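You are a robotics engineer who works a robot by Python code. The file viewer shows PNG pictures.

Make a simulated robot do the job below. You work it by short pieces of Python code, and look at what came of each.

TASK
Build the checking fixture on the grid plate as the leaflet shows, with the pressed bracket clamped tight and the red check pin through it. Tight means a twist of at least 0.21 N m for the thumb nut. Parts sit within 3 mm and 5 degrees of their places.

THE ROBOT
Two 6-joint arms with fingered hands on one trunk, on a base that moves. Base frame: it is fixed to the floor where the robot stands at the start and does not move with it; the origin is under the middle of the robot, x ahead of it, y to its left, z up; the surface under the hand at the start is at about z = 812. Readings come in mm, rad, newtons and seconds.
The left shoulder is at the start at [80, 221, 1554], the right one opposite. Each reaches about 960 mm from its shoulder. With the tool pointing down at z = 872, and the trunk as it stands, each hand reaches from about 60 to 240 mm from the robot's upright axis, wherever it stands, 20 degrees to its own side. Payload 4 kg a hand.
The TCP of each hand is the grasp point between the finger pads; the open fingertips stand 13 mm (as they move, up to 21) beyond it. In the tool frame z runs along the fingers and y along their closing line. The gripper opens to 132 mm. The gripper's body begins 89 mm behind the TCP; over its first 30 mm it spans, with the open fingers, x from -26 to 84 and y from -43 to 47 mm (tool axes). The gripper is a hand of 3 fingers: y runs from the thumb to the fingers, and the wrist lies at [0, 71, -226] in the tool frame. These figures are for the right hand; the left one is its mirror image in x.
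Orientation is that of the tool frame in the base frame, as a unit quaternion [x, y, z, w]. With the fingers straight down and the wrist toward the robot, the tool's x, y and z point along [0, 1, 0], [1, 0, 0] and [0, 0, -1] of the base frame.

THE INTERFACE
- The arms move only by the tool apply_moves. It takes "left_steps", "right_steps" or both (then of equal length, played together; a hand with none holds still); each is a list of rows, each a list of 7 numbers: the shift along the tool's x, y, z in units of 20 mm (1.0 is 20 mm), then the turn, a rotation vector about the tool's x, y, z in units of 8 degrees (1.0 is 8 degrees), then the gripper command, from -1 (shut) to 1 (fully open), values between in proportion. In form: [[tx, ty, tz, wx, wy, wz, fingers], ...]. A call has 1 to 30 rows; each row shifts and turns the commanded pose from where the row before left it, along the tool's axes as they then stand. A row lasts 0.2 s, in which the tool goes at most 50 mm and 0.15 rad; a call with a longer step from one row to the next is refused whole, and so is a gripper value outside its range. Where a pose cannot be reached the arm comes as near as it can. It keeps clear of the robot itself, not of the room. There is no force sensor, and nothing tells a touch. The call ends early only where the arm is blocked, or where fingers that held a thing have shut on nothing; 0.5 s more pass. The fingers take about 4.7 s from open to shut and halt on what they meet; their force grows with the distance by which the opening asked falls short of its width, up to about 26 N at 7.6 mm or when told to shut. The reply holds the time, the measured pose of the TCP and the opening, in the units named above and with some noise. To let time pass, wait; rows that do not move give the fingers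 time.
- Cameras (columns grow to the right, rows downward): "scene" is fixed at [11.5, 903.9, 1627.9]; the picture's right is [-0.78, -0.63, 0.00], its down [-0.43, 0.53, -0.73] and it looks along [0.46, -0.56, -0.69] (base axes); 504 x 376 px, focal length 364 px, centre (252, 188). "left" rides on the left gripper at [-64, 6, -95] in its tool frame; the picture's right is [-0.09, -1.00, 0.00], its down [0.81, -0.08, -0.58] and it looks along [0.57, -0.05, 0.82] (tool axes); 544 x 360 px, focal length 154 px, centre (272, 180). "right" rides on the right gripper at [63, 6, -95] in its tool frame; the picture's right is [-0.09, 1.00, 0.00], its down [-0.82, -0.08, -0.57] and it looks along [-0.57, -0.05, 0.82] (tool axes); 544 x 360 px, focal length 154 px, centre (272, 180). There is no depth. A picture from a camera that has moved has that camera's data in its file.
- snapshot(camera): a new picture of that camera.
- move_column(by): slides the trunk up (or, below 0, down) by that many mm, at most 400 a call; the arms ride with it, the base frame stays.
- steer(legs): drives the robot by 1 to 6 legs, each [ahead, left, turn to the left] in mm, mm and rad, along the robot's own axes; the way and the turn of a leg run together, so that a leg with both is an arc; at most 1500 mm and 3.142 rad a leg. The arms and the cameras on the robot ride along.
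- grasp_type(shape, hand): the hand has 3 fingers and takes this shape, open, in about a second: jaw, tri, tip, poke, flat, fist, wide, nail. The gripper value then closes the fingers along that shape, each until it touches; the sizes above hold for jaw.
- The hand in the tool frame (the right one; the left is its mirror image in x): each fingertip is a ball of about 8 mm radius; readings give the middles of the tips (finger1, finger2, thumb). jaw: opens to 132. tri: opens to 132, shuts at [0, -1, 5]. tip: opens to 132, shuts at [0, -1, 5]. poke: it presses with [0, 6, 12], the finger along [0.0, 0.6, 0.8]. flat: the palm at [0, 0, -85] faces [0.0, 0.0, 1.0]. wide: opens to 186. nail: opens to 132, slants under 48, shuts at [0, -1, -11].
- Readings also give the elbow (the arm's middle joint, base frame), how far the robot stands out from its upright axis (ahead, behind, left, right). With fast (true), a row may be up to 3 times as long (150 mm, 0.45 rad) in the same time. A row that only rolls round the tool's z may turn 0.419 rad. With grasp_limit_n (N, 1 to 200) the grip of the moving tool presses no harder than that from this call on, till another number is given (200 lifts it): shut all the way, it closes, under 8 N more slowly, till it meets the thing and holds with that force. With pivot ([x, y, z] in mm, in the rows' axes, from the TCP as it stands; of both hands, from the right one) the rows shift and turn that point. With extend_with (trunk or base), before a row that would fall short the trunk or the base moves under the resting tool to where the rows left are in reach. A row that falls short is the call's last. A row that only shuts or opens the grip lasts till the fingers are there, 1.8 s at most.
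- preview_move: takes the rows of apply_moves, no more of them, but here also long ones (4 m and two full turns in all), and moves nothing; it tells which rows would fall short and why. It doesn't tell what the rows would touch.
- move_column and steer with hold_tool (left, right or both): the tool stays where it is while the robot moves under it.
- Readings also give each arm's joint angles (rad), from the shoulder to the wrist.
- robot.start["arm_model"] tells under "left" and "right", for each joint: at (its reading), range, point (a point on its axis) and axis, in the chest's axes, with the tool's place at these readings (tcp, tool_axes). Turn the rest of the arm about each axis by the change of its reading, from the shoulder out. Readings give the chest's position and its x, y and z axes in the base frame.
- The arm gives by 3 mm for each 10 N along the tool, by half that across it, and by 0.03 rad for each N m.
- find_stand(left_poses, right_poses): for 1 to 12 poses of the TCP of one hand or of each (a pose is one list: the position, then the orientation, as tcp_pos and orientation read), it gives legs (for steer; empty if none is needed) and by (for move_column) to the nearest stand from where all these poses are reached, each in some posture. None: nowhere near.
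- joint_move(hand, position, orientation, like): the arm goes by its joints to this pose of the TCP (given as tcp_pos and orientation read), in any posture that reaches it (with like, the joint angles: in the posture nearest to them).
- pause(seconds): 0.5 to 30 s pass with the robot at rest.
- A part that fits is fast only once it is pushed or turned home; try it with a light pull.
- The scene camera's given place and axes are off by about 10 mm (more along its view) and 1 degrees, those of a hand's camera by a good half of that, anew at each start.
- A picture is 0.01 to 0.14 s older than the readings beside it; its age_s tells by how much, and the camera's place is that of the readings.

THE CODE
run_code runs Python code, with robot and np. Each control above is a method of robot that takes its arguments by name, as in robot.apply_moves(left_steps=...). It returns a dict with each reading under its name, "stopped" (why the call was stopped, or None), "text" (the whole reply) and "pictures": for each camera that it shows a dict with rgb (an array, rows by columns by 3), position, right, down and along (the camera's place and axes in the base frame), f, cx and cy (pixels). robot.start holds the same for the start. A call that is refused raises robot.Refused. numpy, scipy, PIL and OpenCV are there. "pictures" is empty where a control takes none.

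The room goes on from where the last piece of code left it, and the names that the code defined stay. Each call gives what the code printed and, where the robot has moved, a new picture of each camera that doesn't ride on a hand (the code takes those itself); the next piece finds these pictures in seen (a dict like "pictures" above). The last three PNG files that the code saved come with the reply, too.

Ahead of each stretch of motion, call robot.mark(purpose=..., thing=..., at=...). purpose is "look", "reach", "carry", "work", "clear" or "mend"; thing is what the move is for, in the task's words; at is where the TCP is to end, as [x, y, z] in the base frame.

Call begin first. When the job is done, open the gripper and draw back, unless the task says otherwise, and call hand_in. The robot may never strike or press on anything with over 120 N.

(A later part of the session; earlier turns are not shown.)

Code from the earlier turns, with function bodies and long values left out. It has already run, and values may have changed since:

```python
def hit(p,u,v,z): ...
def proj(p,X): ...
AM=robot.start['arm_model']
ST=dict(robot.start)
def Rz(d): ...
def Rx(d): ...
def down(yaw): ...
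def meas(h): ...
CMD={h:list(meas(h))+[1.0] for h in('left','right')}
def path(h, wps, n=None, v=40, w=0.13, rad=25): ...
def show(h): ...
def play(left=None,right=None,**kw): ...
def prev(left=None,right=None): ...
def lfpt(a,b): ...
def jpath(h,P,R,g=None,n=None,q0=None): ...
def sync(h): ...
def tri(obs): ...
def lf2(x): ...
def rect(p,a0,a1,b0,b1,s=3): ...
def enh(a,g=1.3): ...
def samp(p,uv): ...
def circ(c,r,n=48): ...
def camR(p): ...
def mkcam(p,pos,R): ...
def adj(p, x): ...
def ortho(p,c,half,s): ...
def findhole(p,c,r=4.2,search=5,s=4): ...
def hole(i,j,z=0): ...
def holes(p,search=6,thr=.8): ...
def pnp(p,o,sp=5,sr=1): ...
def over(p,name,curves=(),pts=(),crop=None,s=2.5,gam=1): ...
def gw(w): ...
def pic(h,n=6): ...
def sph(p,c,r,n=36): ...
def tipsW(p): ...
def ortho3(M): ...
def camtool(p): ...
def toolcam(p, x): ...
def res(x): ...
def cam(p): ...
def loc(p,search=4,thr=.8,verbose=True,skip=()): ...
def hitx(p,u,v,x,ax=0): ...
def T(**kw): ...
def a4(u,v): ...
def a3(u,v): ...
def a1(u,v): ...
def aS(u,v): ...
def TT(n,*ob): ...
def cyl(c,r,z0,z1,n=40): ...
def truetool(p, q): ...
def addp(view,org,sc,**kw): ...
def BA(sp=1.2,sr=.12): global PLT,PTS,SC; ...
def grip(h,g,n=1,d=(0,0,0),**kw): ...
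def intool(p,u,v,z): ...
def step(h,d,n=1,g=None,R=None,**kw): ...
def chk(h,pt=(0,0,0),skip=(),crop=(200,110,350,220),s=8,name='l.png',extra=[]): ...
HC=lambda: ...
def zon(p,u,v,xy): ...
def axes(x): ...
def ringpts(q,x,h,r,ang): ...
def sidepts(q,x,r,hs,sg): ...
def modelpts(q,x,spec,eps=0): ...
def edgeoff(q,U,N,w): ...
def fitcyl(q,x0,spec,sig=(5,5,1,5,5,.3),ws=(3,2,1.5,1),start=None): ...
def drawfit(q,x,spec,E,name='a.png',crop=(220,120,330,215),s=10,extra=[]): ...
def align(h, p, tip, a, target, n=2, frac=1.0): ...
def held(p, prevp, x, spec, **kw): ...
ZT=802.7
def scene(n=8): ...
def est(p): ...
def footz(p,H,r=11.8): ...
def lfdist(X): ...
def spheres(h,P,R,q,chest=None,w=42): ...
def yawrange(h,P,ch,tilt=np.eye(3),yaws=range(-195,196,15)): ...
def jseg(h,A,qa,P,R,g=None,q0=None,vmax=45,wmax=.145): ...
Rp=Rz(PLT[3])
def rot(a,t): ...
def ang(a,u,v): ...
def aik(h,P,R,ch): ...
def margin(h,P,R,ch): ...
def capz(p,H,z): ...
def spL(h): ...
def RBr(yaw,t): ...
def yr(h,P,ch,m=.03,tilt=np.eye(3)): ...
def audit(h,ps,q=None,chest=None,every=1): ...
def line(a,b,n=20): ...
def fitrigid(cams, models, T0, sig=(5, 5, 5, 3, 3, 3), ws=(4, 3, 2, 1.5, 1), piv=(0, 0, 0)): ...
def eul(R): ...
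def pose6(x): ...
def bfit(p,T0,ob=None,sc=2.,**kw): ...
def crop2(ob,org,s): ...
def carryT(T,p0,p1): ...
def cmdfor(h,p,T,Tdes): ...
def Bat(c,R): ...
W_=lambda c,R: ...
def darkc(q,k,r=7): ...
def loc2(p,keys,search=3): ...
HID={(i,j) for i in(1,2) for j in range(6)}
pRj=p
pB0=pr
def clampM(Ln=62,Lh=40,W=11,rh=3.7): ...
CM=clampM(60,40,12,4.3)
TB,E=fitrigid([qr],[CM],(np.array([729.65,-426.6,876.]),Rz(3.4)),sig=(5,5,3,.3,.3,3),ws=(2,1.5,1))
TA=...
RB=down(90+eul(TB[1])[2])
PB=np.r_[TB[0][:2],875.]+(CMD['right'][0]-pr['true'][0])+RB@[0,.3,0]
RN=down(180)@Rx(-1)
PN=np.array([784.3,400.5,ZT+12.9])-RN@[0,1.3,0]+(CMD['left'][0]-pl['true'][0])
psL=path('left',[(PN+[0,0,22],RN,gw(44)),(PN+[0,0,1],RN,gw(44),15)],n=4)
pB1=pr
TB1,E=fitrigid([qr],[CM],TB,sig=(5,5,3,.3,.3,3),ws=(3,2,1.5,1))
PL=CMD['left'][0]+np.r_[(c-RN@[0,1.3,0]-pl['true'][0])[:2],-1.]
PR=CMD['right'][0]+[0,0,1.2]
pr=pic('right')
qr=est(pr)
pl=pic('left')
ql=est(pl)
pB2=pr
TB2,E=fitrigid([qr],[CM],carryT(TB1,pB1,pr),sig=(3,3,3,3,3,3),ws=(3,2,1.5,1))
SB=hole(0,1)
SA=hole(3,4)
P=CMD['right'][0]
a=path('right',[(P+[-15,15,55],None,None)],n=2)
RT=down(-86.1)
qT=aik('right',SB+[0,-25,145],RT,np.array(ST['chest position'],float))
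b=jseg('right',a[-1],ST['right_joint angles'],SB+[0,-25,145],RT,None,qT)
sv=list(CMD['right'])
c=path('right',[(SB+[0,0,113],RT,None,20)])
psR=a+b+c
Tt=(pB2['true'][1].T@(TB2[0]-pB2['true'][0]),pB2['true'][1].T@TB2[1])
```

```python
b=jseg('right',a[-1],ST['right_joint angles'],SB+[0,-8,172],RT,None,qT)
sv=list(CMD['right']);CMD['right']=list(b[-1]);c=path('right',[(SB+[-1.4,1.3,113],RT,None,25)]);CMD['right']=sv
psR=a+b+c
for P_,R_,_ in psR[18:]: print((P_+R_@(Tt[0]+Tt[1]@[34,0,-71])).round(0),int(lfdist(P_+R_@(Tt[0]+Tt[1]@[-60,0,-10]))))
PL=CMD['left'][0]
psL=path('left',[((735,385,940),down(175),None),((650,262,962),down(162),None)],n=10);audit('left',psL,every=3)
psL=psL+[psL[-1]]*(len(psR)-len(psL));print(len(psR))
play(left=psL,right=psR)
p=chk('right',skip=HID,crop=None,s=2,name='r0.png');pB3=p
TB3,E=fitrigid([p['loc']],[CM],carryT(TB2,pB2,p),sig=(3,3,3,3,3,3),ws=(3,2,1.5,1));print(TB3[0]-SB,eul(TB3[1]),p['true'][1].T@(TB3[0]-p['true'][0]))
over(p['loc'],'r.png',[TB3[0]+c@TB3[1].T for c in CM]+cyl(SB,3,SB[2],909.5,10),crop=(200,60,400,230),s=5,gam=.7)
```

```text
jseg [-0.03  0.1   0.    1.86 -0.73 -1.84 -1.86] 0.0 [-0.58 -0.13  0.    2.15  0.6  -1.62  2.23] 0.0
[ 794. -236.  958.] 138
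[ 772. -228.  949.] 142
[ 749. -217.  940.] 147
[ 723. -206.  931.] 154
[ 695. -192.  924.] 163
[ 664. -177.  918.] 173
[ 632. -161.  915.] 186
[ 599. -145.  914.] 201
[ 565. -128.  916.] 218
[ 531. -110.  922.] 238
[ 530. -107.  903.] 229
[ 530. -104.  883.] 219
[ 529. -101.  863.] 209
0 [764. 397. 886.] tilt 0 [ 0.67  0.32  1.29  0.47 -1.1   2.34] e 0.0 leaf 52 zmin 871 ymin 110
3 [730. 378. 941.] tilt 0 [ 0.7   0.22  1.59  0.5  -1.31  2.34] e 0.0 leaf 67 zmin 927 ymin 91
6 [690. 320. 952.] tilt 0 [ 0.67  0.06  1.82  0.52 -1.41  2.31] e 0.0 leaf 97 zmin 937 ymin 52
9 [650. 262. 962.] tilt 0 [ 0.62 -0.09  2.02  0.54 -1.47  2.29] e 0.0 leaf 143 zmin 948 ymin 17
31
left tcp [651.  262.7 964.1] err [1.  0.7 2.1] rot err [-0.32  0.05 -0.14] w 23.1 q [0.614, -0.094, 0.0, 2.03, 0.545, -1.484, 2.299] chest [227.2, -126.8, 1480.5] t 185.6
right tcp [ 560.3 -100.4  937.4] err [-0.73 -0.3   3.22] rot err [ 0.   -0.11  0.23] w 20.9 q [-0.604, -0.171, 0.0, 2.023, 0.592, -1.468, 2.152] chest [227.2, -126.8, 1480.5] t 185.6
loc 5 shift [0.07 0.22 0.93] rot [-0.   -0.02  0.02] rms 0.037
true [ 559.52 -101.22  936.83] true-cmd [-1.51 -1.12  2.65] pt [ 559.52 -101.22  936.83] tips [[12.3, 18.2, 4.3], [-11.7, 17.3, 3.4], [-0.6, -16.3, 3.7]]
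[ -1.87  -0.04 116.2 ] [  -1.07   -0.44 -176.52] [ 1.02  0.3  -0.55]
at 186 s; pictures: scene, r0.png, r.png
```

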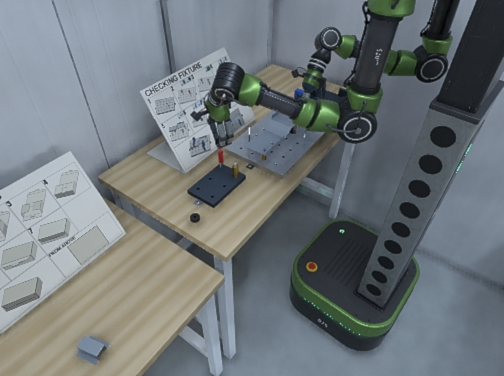

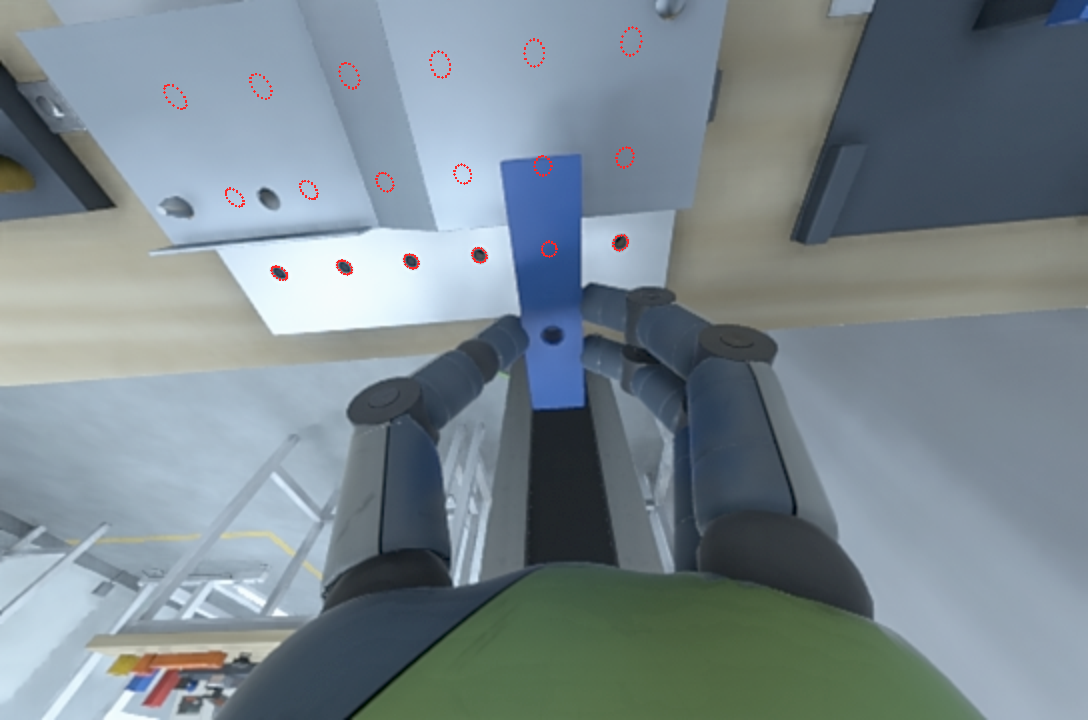

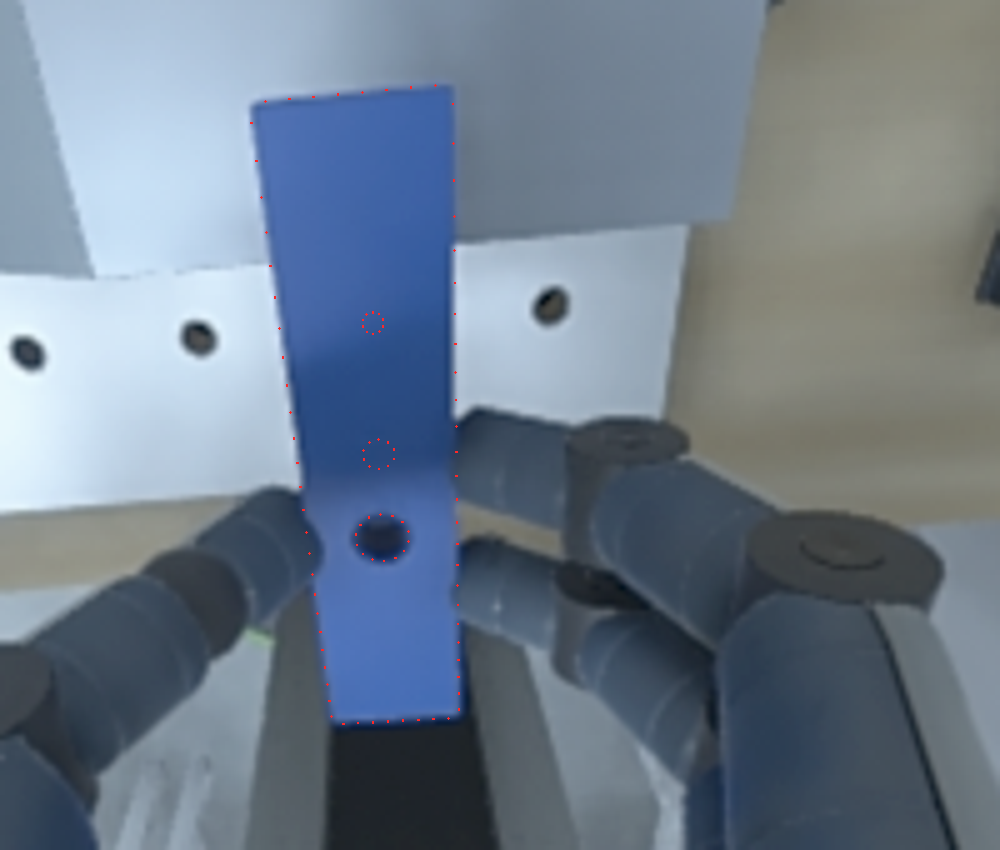

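```python
print(hit(pRj['loc'],729/2,243/2,909.5)-SB, hit(pRj['loc'],729/2,243/2,912)-SB)
RBd=Rp@Rz(180);print(eul(TB3[1]@RBd.T))
P,R=cmdfor('right',pB3,TB3,(SB+[0,0,104],RBd))
play(right=path('right',[(P,R,None)],n=2))
def cfit(pprev,T,S,Rd,sig=(2,2,2,2,2,2)):
    p=chk('right',skip=HID,crop=None,s=2,name=None)
    T1,E=fitrigid([p['loc']],[CM],carryT(T,pprev,p),sig=sig,ws=(3,2,1.5,1));print('clamp',T1[0]-S,eul(T1[1]@Rd.T),'in tool',p['true'][1].T@(T1[0]-p['true'][0]))
    over(p['loc'],'r.png',[T1[0]+c@T1[1].T for c in CM[:4]],crop=(200,60,350,230),s=6,gam=.7);return p,T1
pB4,TB4=cfit(pB3,TB3,SB,RBd)
pl=pic('left');ql=loc(pl,skip=HID);u=proj(ql,SB+[0,0,70]);over(ql,'l.png',cyl(SB,3,SB[2],909.5,6),crop=(u[0]-30,u[1]-35,u[0]+30,u[1]+25),s=14,gam=.7)
S=scene();u=proj(S,SB+[0,0,70]);over(S,'s.png',cyl(SB,3,SB[2],909.5,6),crop=(u[0]-30,u[1]-30,u[0]+30,u[1]+30),s=14,gam=.8)
```

```text
[-0.77  0.11 88.32] [ 0.26 -1.1  90.82]
[-0.31  0.69 -0.44]
right tcp [ 562.2 -101.4  923.1] err [-0.7  -1.34  1.13] rot err [0.05 0.13 0.14] w 20.9 q [-0.6, -0.175, 0.0, 1.986, 0.599, -1.435, 2.117] chest [227.1, -126.8, 1480.5] t 186.5
loc 5 shift [ 0.07 -0.69  0.7 ] rot [-0.    0.01 -0.  ] rms 0.028
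true [ 560.84 -100.72  923.78] true-cmd [-2.06 -0.66  1.82] pt [ 560.84 -100.72  923.78] tips [[12.3, 18.2, 4.3], [-11.7, 17.3, 3.4], [-0.6, -16.3, 3.7]]
clamp [ -0.54   0.49 103.18] [-0.12  0.25 -0.05] in tool [ 1.04  0.27 -0.57]
loc 5 shift [-0.31 -1.15 -1.32] rot [ 0.01 -0.03  0.06] rms 0.145
at 187 s; pictures: scene, r.png, l.png, s.png
```

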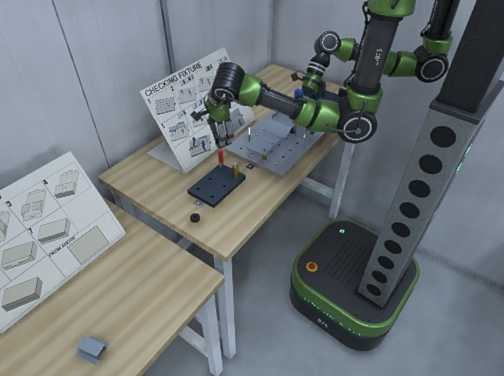

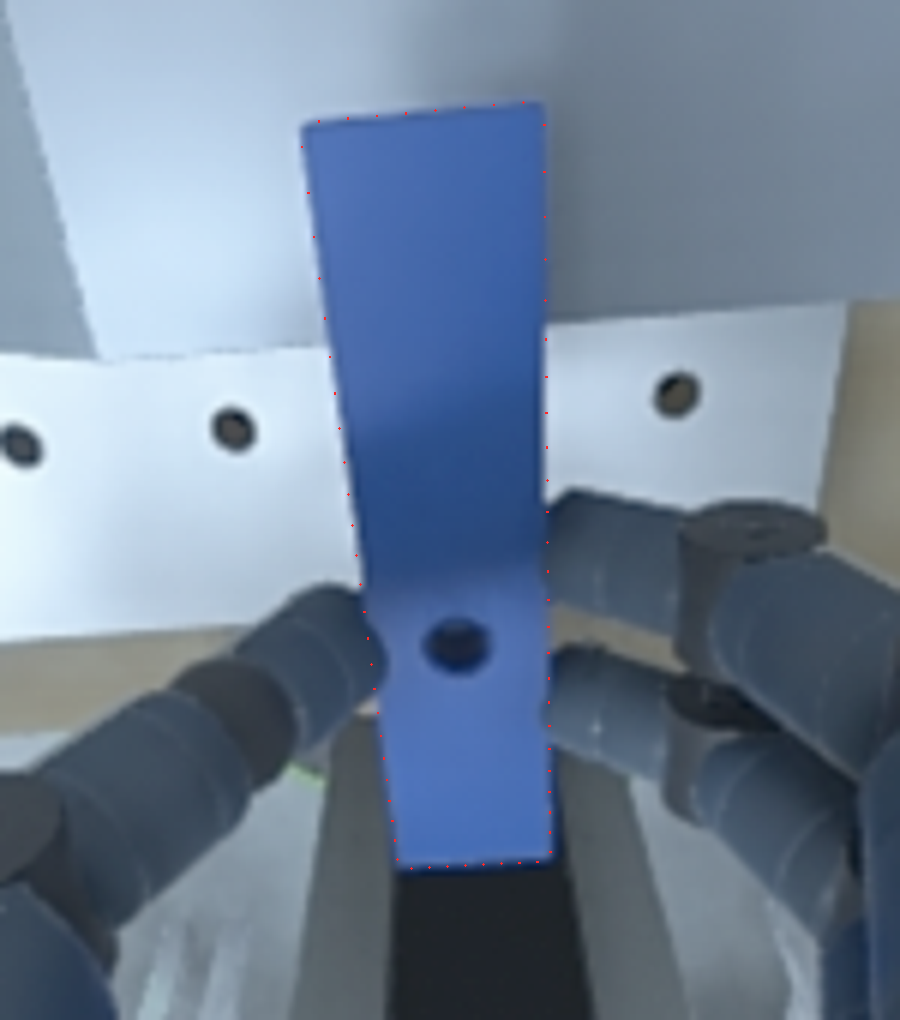

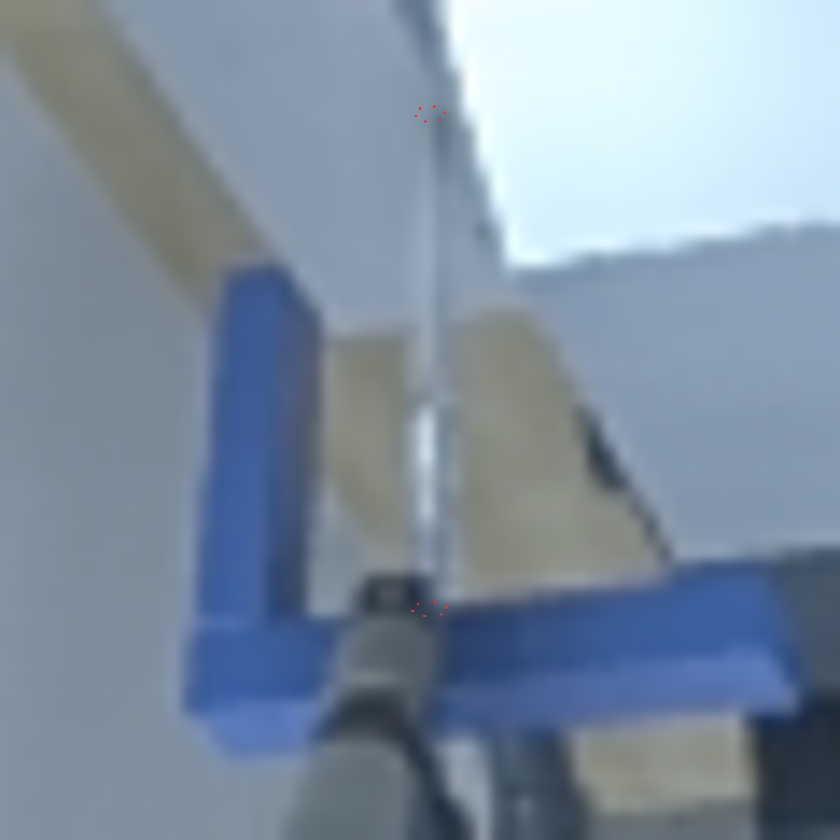

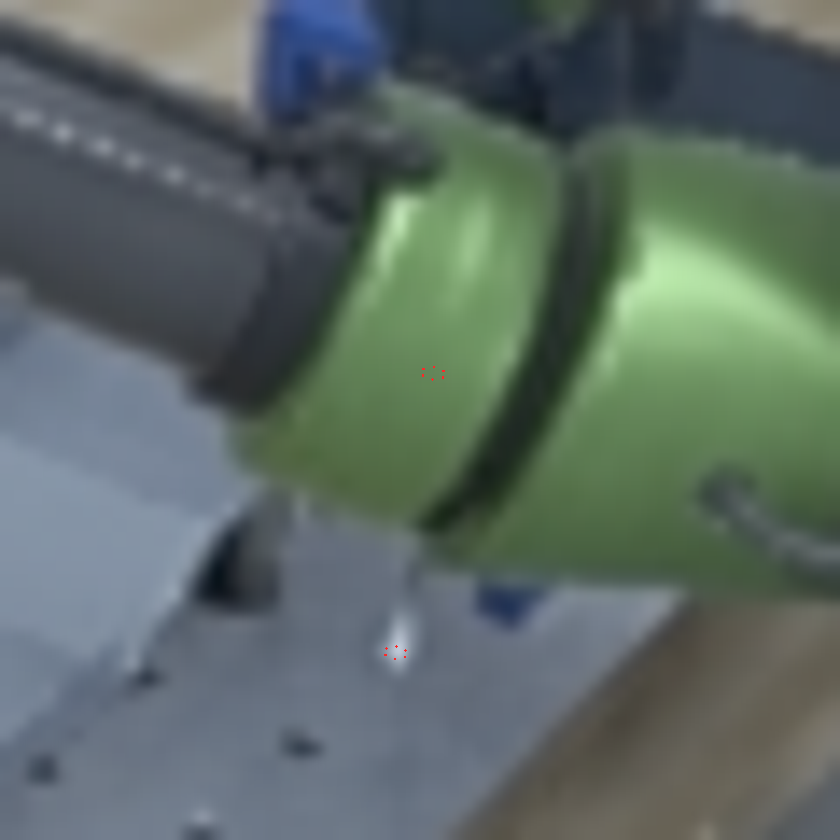

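```python
P,R,g=CMD['right']
play(right=[(P+[.4,-.35,-1.5],R,g),(P+[.4,-.35,-4.5],R,g),(P+[.4,-.35,-8],R,g)])
pB5,TB5=cfit(pB4,TB4,SB,RBd)
```

```text
right tcp [ 563.7 -102.5  914. ] err [ 0.4  -2.09  0.03] rot err [0.05 0.13 0.14] w 20.9 q [-0.599, -0.176, 0.0, 1.965, 0.6, -1.417, 2.101] chest [227.1, -127.0, 1480.5] t 187.5
loc 5 shift [-0.64  0.66  1.32] rot [-0.02  0.01 -0.03] rms 0.054
true [ 561.61 -100.89  915.92] true-cmd [-1.69 -0.48  1.95] pt [ 561.61 -100.89  915.92] tips [[12.3, 18.2, 4.3], [-11.7, 17.3, 3.4], [-0.6, -16.3, 3.7]]
clamp [ 0.23  0.3  95.01] [ 0.23  0.68 -0.05] in tool [ 1.03  0.3  -0.26]
at 188 s; pictures: scene, r.png
```

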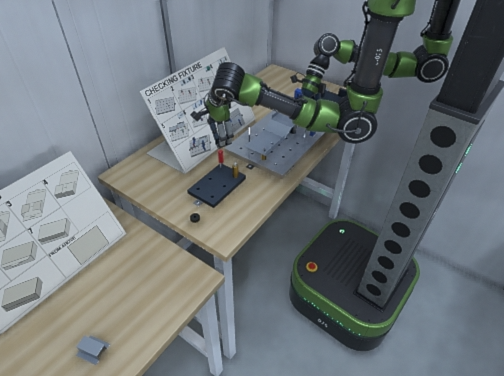

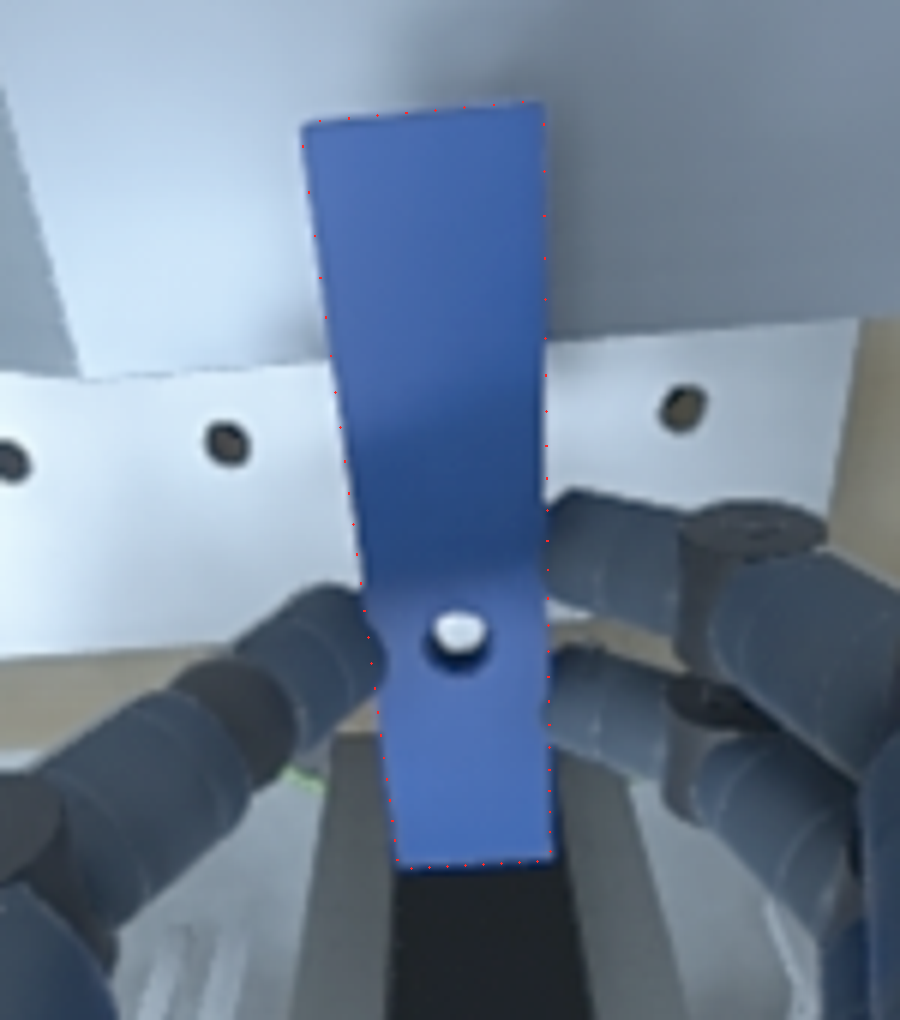

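```python
P,R,g=CMD['right']
play(right=[(P+[-.1,-.1,-8],R,g),(P+[-.2,-.2,-15],R,g),(P+[-.2,-.2,-20],R,g),(P+[-.2,-.2,-23.5],R,g)])
pB6,TB6=cfit(pB5,TB5,SB,RBd)
pl=pic('left');ql=loc(pl,skip=HID);u=proj(ql,SB+[0,0,70]);over(ql,'l.png',[],crop=(u[0]-30,u[1]-35,u[0]+30,u[1]+25),s=14,gam=.7)
```

```text
right tcp [ 563.5 -102.   892.1] err [ 0.4  -1.39  1.63] rot err [0.05 0.13 0.14] w 21.1 q [-0.599, -0.18, 0.0, 1.899, 0.609, -1.36, 2.061] chest [226.9, -126.9, 1480.5] t 188.8
loc 5 shift [-0.08 -0.02  0.3 ] rot [-0.   -0.01  0.03] rms 0.026
true [ 561.82 -100.92  892.4 ] true-cmd [-1.28 -0.31  1.93] pt [ 561.82 -100.92  892.4 ] tips [[12.3, 18.2, 4.3], [-11.7, 17.3, 3.4], [-0.6, -16.3, 3.7]]
clamp [ 0.48  0.18 72.13] [0.01 0.63 0.03] in tool [ 1.07  0.38 -0.9 ]
loc 5 shift [-0.33 -0.67 -1.09] rot [ 0.02 -0.03  0.05] rms 0.131
at 189 s; pictures: scene, r.png, l.png
```

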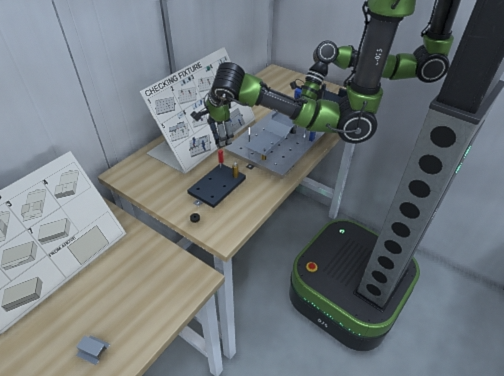

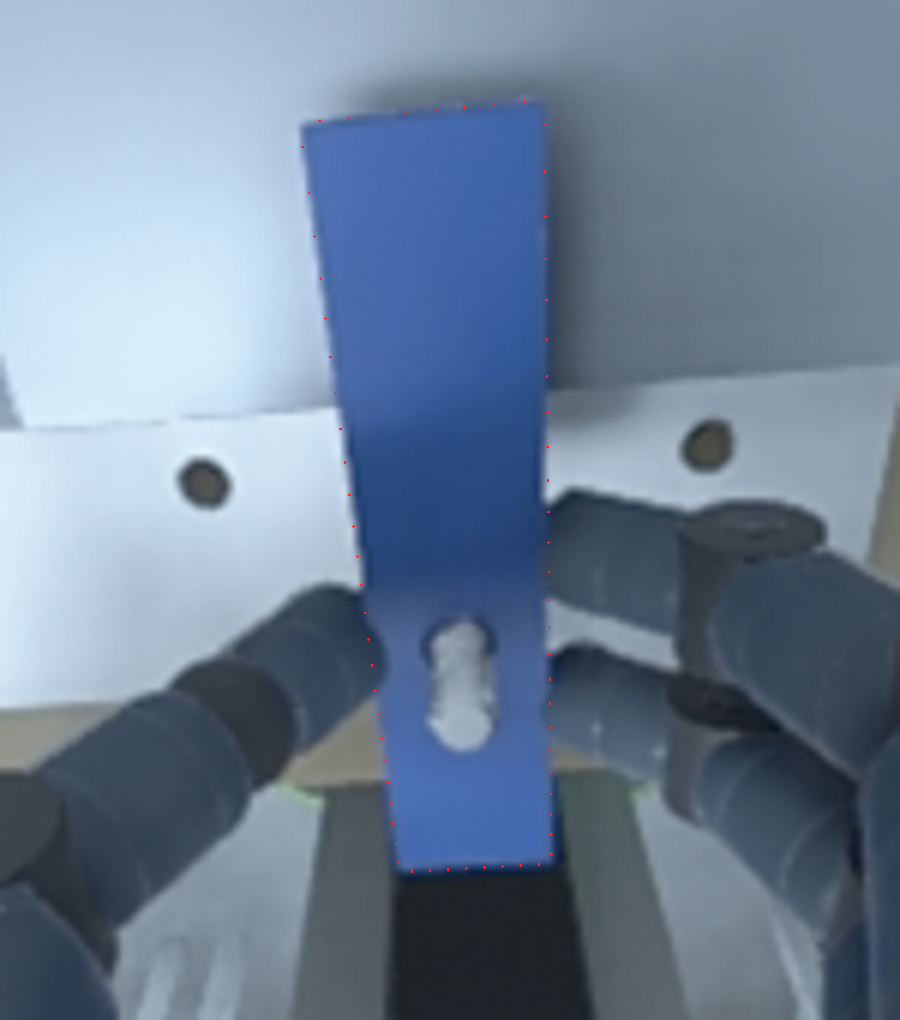

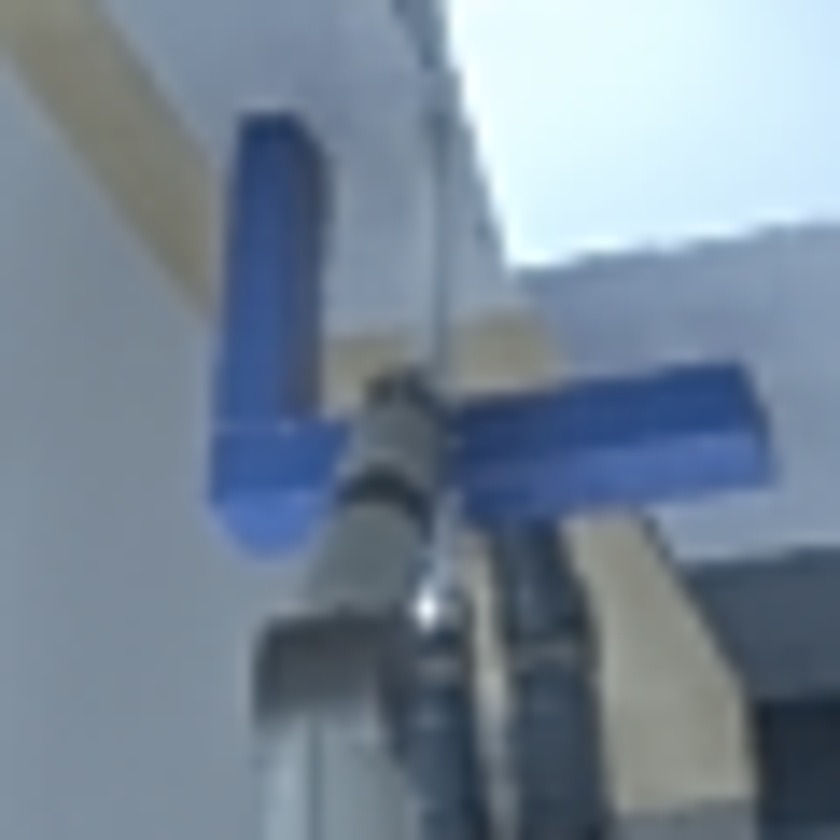

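```python
P,R,g=CMD['right']
cA=hit(pB0['loc'],*proj(pB0['loc'],TA[0]),852.05);print(cA)
robot.mark(purpose='clear',thing='tall blue clamp',at=[float(v) for v in P+[0,0,48]])
play(right=[(P,R,gw(42)),(P+[0,0,18],R,gw(42)),(P+[0,0,48],R,gw(44))])
p=chk('right',skip=HID,crop=None,s=2,name=None);pB7=p
TB7,E=fitrigid([p['loc']],[CM[:4]],TB6,sig=(2,2,2,2,2,2),ws=(3,2,1.5,1));print('clamp',TB7[0]-SB,eul(TB7[1]@RBd.T))
over(p['loc'],'r0.png',[TB7[0]+c@TB7[1].T for c in CM[:4]],crop=(200,40,350,210),s=6,gam=.7)
psR=path('right',[((640,-225,945),None,None),(cA+[0,0,52],down(-86.1),gw(44))]);audit('right',psR);prev(right=psR)
```

```text
[ 725.08 -336.53  852.05]
right tcp [ 564.  -102.4  939.4] err [ 0.9  -1.79  0.93] rot err [0.05 0.13 0.14] w 44.4 q [-0.595, -0.168, 0.0, 2.026, 0.597, -1.477, 2.138] chest [227.0, -126.8, 1480.5] t 190.8
loc 5 shift [-1.09  0.31 -0.51] rot [-0.02 -0.01  0.03] rms 0.039
true [ 562.83 -101.68  939.78] true-cmd [-0.27 -1.07  1.31] pt [ 562.83 -101.68  939.78] tips [[12.7, 29.3, 5.0], [-12.3, 30.0, 4.3], [0.6, -30.1, 4.3]]
clamp [ 0.74  0.43 71.47] [-0.14  2.27  0.15]
0 [ 582. -132.  940.] tilt 0 [-0.49 -0.15  2.01  0.63 -1.54  2.05] e 0.0 leaf 227 zmin 925 ymin -434
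1 [ 602. -163.  942.] tilt 0 [-0.37 -0.14  2.    0.66 -1.61  1.97] e 0.0 leaf 219 zmin 927 ymin -430
2 [ 621. -194.  943.] tilt 0 [-0.26 -0.12  1.99  0.69 -1.68  1.89] e 0.0 leaf 216 zmin 929 ymin -426
3 [ 640. -225.  945.] tilt 0 [-0.16 -0.08  1.96  0.71 -1.74  1.82] e 0.0 leaf 218 zmin 930 ymin -424
4 [ 661. -253.  935.] tilt 0 [-0.08 -0.04  1.88  0.72 -1.77  1.74] e 0.0 leaf 212 zmin 920 ymin -423
5 [ 683. -281.  925.] tilt 0 [-0.    0.01  1.79  0.72 -1.8   1.67] e 0.0 leaf 212 zmin 910 ymin -425
6 [ 704. -309.  914.] tilt 0 [ 0.07  0.07  1.7   0.72 -1.81  1.59] e 0.0 leaf 213 zmin 900 ymin -441
7 [ 725. -337.  904.] tilt 0 [ 0.13  0.13  1.59  0.71 -1.82  1.52] e 0.0 leaf 218 zmin 890 ymin -469
every row is in reach
right fingertips at the last pose, as now bent (base frame): [[739.0, -366.0, 900.0], [715.0, -368.0, 900.0], [723.0, -307.0, 901.0]]
at 191 s; pictures: scene, r0.png
```

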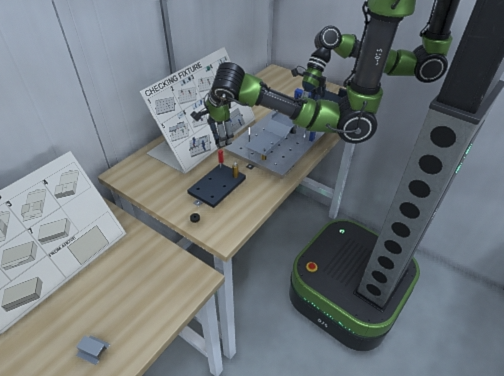

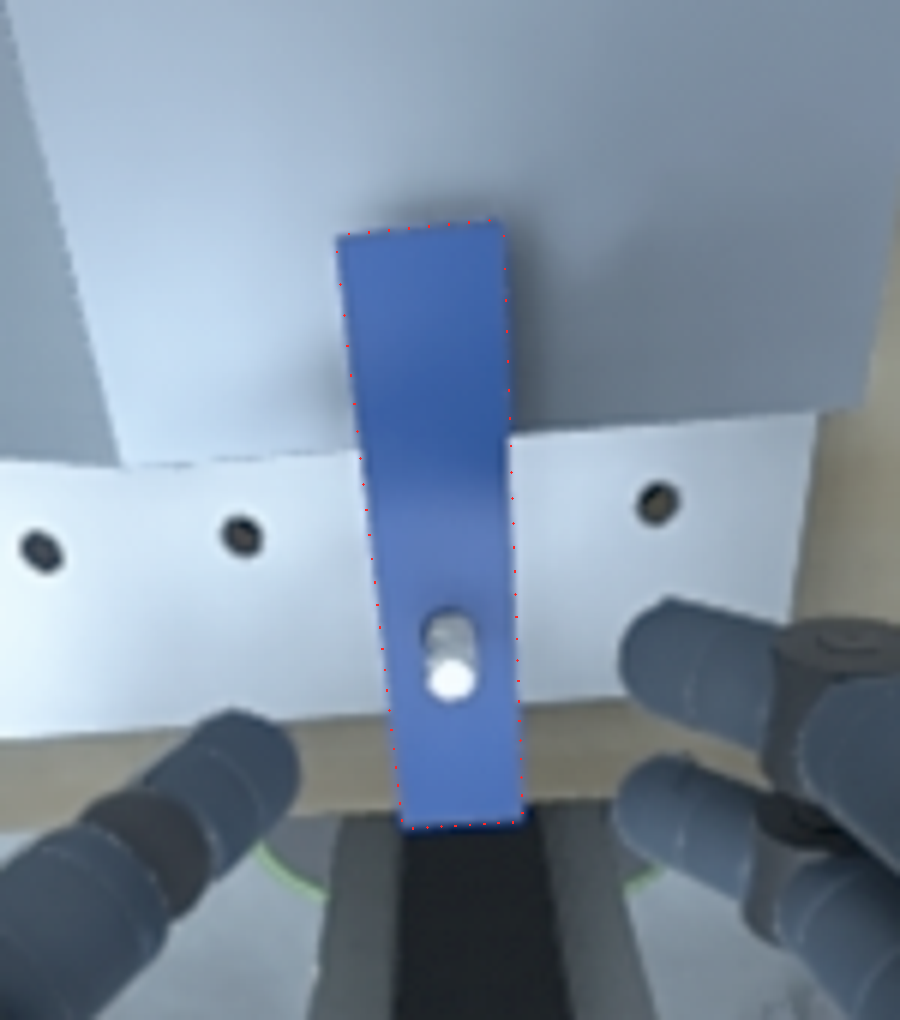

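```python
robot.mark(purpose='reach',thing='short blue clamp',at=[725,-336.5,851])
play(right=psR)
pr=pic('right');qr=est(pr);pA0=pr
TA0,E=fitrigid([qr],[CM],(cA,Rz(3.9)),sig=(5,5,.3,.1,.1,3),ws=(4,3,2,1.5,1));print(TA0[0],eul(TA0[1]),pr['true'][0])
over(qr,'r.png',[TA0[0]+c@TA0[1].T for c in CM],crop=(180,60,380,230),s=5,gam=.7)
```

```text
right tcp [ 723.9 -336.6  903. ] err [-1.18 -0.07 -1.05] rot err [ 0.01 -0.23 -0.  ] w 44.5 q [0.133, 0.119, 0.0, 1.613, 0.709, -1.822, 1.511] chest [228.8, -126.7, 1481.0] t 193.7
[ 723.6  -336.24  852.55] [-0.    0.    3.87] [ 723.71 -336.39  903.26]
at 194 s; pictures: scene, r.png
```

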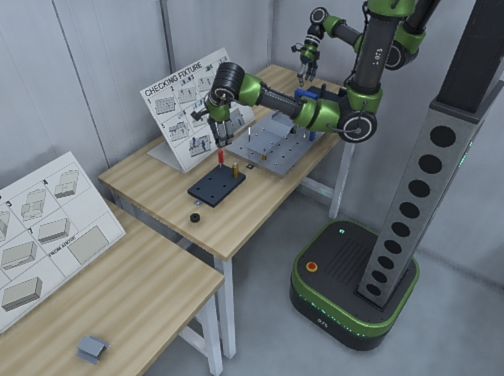

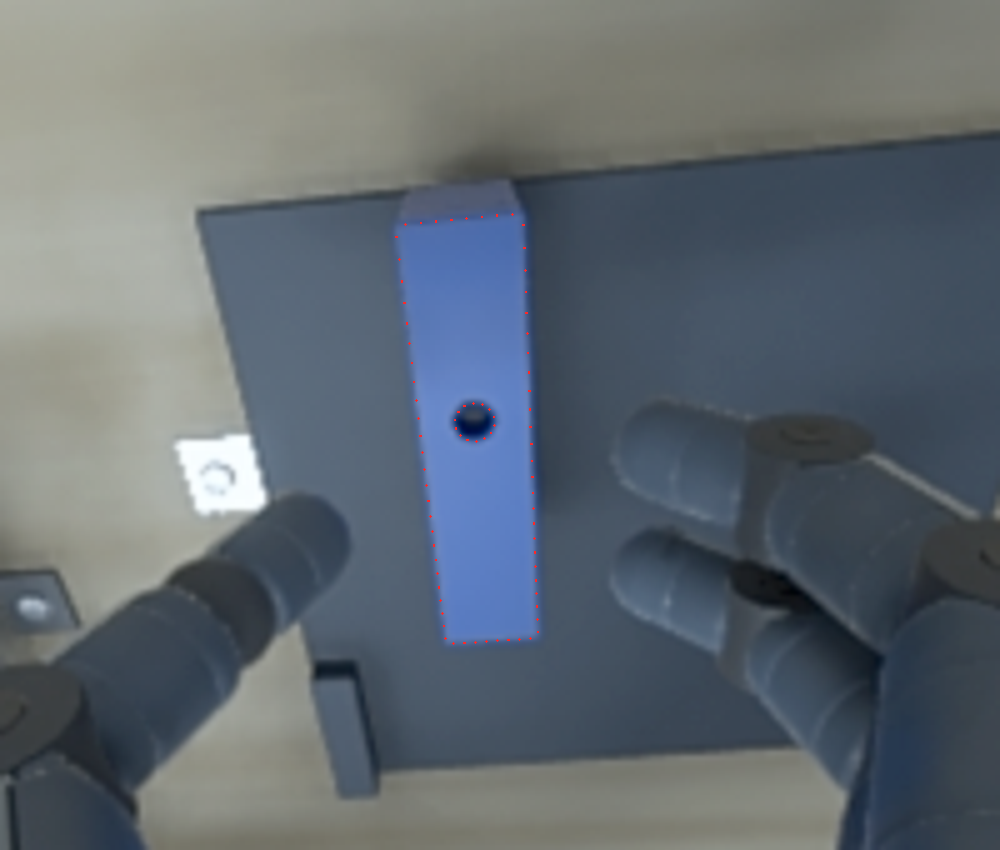

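```python
RA=down(-90+3.87);PA=np.r_[TA0[0][:2],851.3]+(CMD['right'][0]-pr['true'][0])*[1,1,.5]+RA@[0,-.3,0];print(PA)
play(right=path('right',[(PA+[0,0,22],RA,gw(42)),(PA,RA,gw(38),15)],n=4))
pr=pic('right');qr=est(pr);pA1=pr
TA1,E=fitrigid([qr],[CM],TA0,sig=(5,5,3,.1,.1,3),ws=(3,2,1.5,1));d=pr['true'][1].T@(TA1[0]-pr['true'][0]);print(TA1[0],eul(TA1[1]),d)
if abs(d[1])<2 and -3<d[2]<1.2:
    grip('right',-1,2);print(ST['right_fingertips'])
    if 18<ST['right_width']<26:
        robot.mark(purpose='carry',thing='short blue clamp',at=[float(v) for v in SA+[0,0,46]])
        play(right=path('right',[(PA+[0,0,12],None,None,10),(PA+[0,0,55],None,None,25)],n=3))
    pr=pic('right');qr=est(pr);pA2=pr
    TA2,E=fitrigid([qr],[CM],carryT(TA1,pA1,pr),sig=(3,3,3,3,3,3),ws=(3,2,1.5,1));print(TA2[0],eul(TA2[1]),pr['true'][1].T@(TA2[0]-pr['true'][0]))
    over(qr,'r.png',[TA2[0]+c@TA2[1].T for c in CM],crop=(180,60,380,230),s=5,gam=.7)
    psR=path('right',[((712,-290,965),None,None),((695,-120,972),None,None),((698,10,960),None,None),(SA+[0,0,115],None,None,30),(SA+[0,0,90],None,None,25)]);audit('right',psR);prev(right=psR)
```

```text
[ 724.95 -336.08  851.69]
right tcp [ 724.6 -336.   852.3] err [-0.35  0.08  0.61] rot err [ 0.   -0.11  0.14] w 38.4 q [0.129, 0.124, 0.0, 1.457, 0.689, -1.709, 1.417] chest [228.9, -126.7, 1481.0] t 194.9
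[ 724.29 -336.58  852.91] [0.   0.03 3.81] [ 0.09  0.75 -0.55]
right tcp [ 724.6 -336.   851.9] err [-0.35  0.08  0.21] rot err [ 0.   -0.11  0.14] w 21.6 q [0.129, 0.124, 0.0, 1.457, 0.689, -1.709, 1.417] chest [229.0, -126.7, 1481.0] t 196.3
[[11.6, 18.1, 4.8], [-11.7, 18.7, 5.1], [0.4, -17.0, 3.2]]
right tcp [ 725.6 -337.2  907.2] err [ 0.65 -1.12  0.51] rot err [ 0.   -0.11  0.14] w 21.5 q [0.131, 0.122, 0.0, 1.618, 0.709, -1.829, 1.52] chest [229.0, -126.7, 1481.0] t 197.5
[ 725.79 -337.94  908.19] [2.85 0.04 3.93] [-0.06  0.99 -1.02]
0 [ 718. -313.  936.] tilt 0 [ 0.07  0.11  1.71  0.72 -1.86  1.62] e 0.0 leaf 215 zmin 921 ymin -445
1 [ 712. -290.  965.] tilt 0 [ 0.02  0.11  1.8   0.74 -1.89  1.73] e 0.0 leaf 215 zmin 950 ymin -427
2 [ 708. -253.  967.] tilt 0 [-0.07  0.1   1.82  0.73 -1.84  1.8 ] e 0.0 leaf 197 zmin 952 ymin -420
3 [ 705. -215.  968.] tilt 0 [-0.16  0.1   1.82  0.71 -1.78  1.87] e 0.0 leaf 177 zmin 954 ymin -413
4 [ 701. -178.  970.] tilt 0 [-0.25  0.11  1.81  0.69 -1.73  1.93] e 0.0 leaf 159 zmin 955 ymin -405
5 [ 697. -141.  971.] tilt 0 [-0.34  0.13  1.79  0.67 -1.68  2.  ] e 0.0 leaf 148 zmin 957 ymin -396
6 [ 695. -103.  970.] tilt 0 [-0.42  0.16  1.75  0.65 -1.62  2.05] e 0.0 leaf 141 zmin 956 ymin -384
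7 [696. -66. 967.] tilt 0 [-0.5   0.21  1.68  0.62 -1.56  2.1 ] e 0.0 leaf 136 zmin 952 ymin -370
8 [697. -28. 964.] tilt 0 [-0.57  0.26  1.6   0.6  -1.5   2.13] e 0.0 leaf 130 zmin 949 ymin -354
9 [698.   9. 960.] tilt 0 [-0.63  0.31  1.51  0.58 -1.43  2.17] e 0.0 leaf 125 zmin 946 ymin -335
10 [700.  35. 948.] tilt 0 [-0.67  0.36  1.41  0.57 -1.37  2.17] e 0.0 leaf 115 zmin 933 ymin -322
11 [702.  58. 935.] tilt 0 [-0.7   0.4   1.3   0.57 -1.3   2.16] e 0.0 leaf 105 zmin 920 ymin -308
12 [702.  58. 911.] tilt 0 [-0.7   0.4   1.23  0.58 -1.24  2.12] e 0.0 leaf 93 zmin 897 ymin -308
every row is in reach
right fingertips at the last pose, as now bent (base frame): [[715.0, 41.0, 907.0], [691.0, 39.0, 907.0], [701.0, 75.0, 909.0]]
at 197 s; pictures: scene, r.png
```

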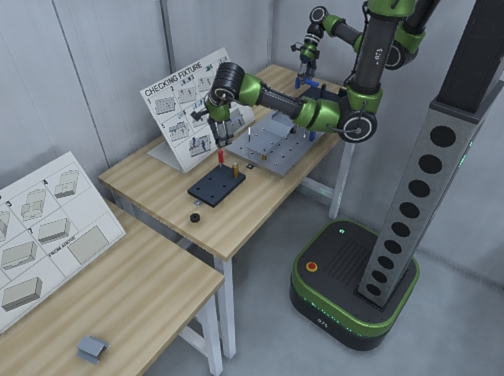

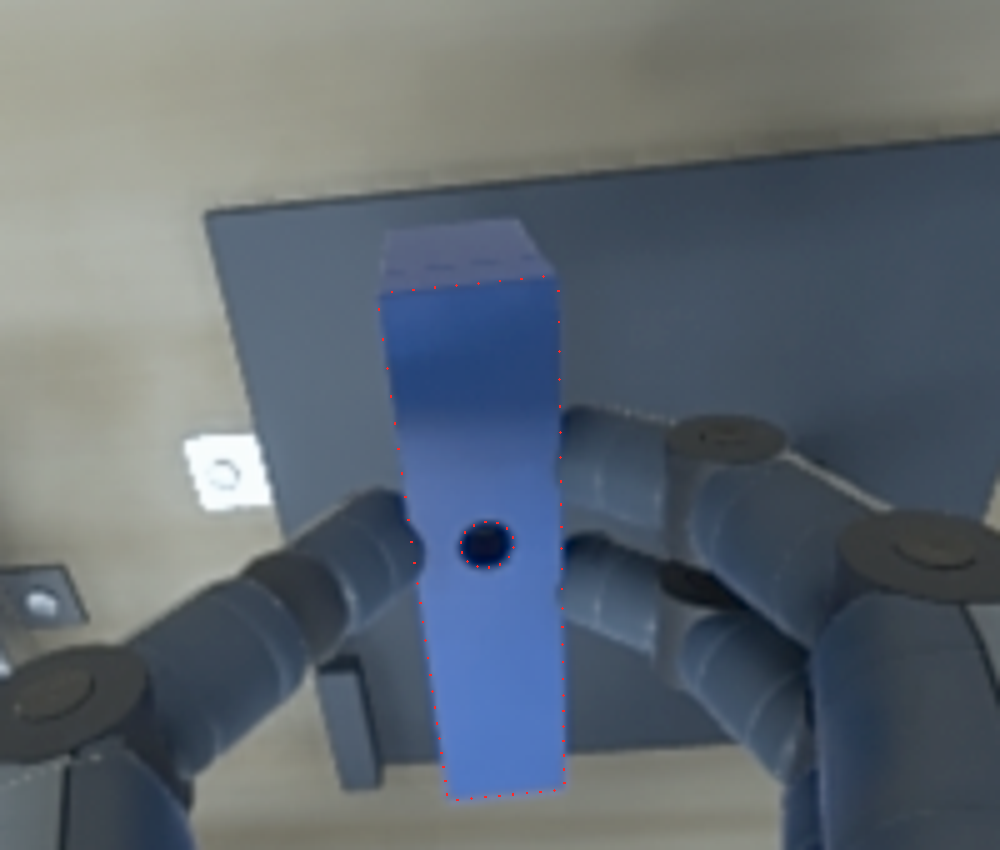

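```python
play(right=psR)
CMA=CM+[line((40,12,-3),(40,12,-43),12),line((40,-12,-3),(40,-12,-43),12)]
def cfit(pprev,T,S,Rd,M=CMA,sig=(2,2,2,3,3,3)):
    p=chk('right',skip=HID,crop=None,s=2,name='r0.png')
    T1,E=fitrigid([p['loc']],[M],carryT(T,pprev,p),sig=sig,ws=(3,2,1.5,1));print('clamp',T1[0]-S,eul(T1[1]@Rd.T),'in tool',p['true'][1].T@(T1[0]-p['true'][0]))
    over(p['loc'],'r.png',[T1[0]+c@T1[1].T for c in M],crop=(200,80,350,230),s=6,gam=.7);return p,T1
pA3,TA3=cfit(pA2,TA2,SA,Rp)
pl=pic('left');ql=loc(pl,skip=HID);u=proj(ql,SA+[0,0,55]);over(ql,'l.png',cyl(SA,3,SA[2],884.5,6),crop=(u[0]-45,u[1]-35,u[0]+35,u[1]+35),s=12,gam=.7)
```

```text
right tcp [701.3  58.9 910.3] err [-0.56  0.43 -0.88] rot err [-0.11 -0.12  0.14] w 21.7 q [-0.705, 0.393, 0.0, 1.257, 0.578, -1.246, 2.124] chest [229.2, -126.3, 1480.6] t 201.3
loc 5 shift [-0.5   0.92  0.56] rot [-0.01  0.01 -0.02] rms 0.128
true [700.92  59.57 911.55] true-cmd [-0.94  1.1   0.37] pt [700.92  59.57 911.55] tips [[11.6, 18.1, 4.8], [-11.7, 18.7, 5.1], [0.4, -17.0, 3.2]]
clamp [-1.84  0.39 89.49] [ 2.31  1.62 -0.01] in tool [-0.94  0.65  0.88]
loc 4 shift [-0.21 -0.05 -0.42] rot [ 0.03 -0.01 -0.01] rms 0.11
at 201 s; pictures: scene, r0.png, r.png, l.png
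```

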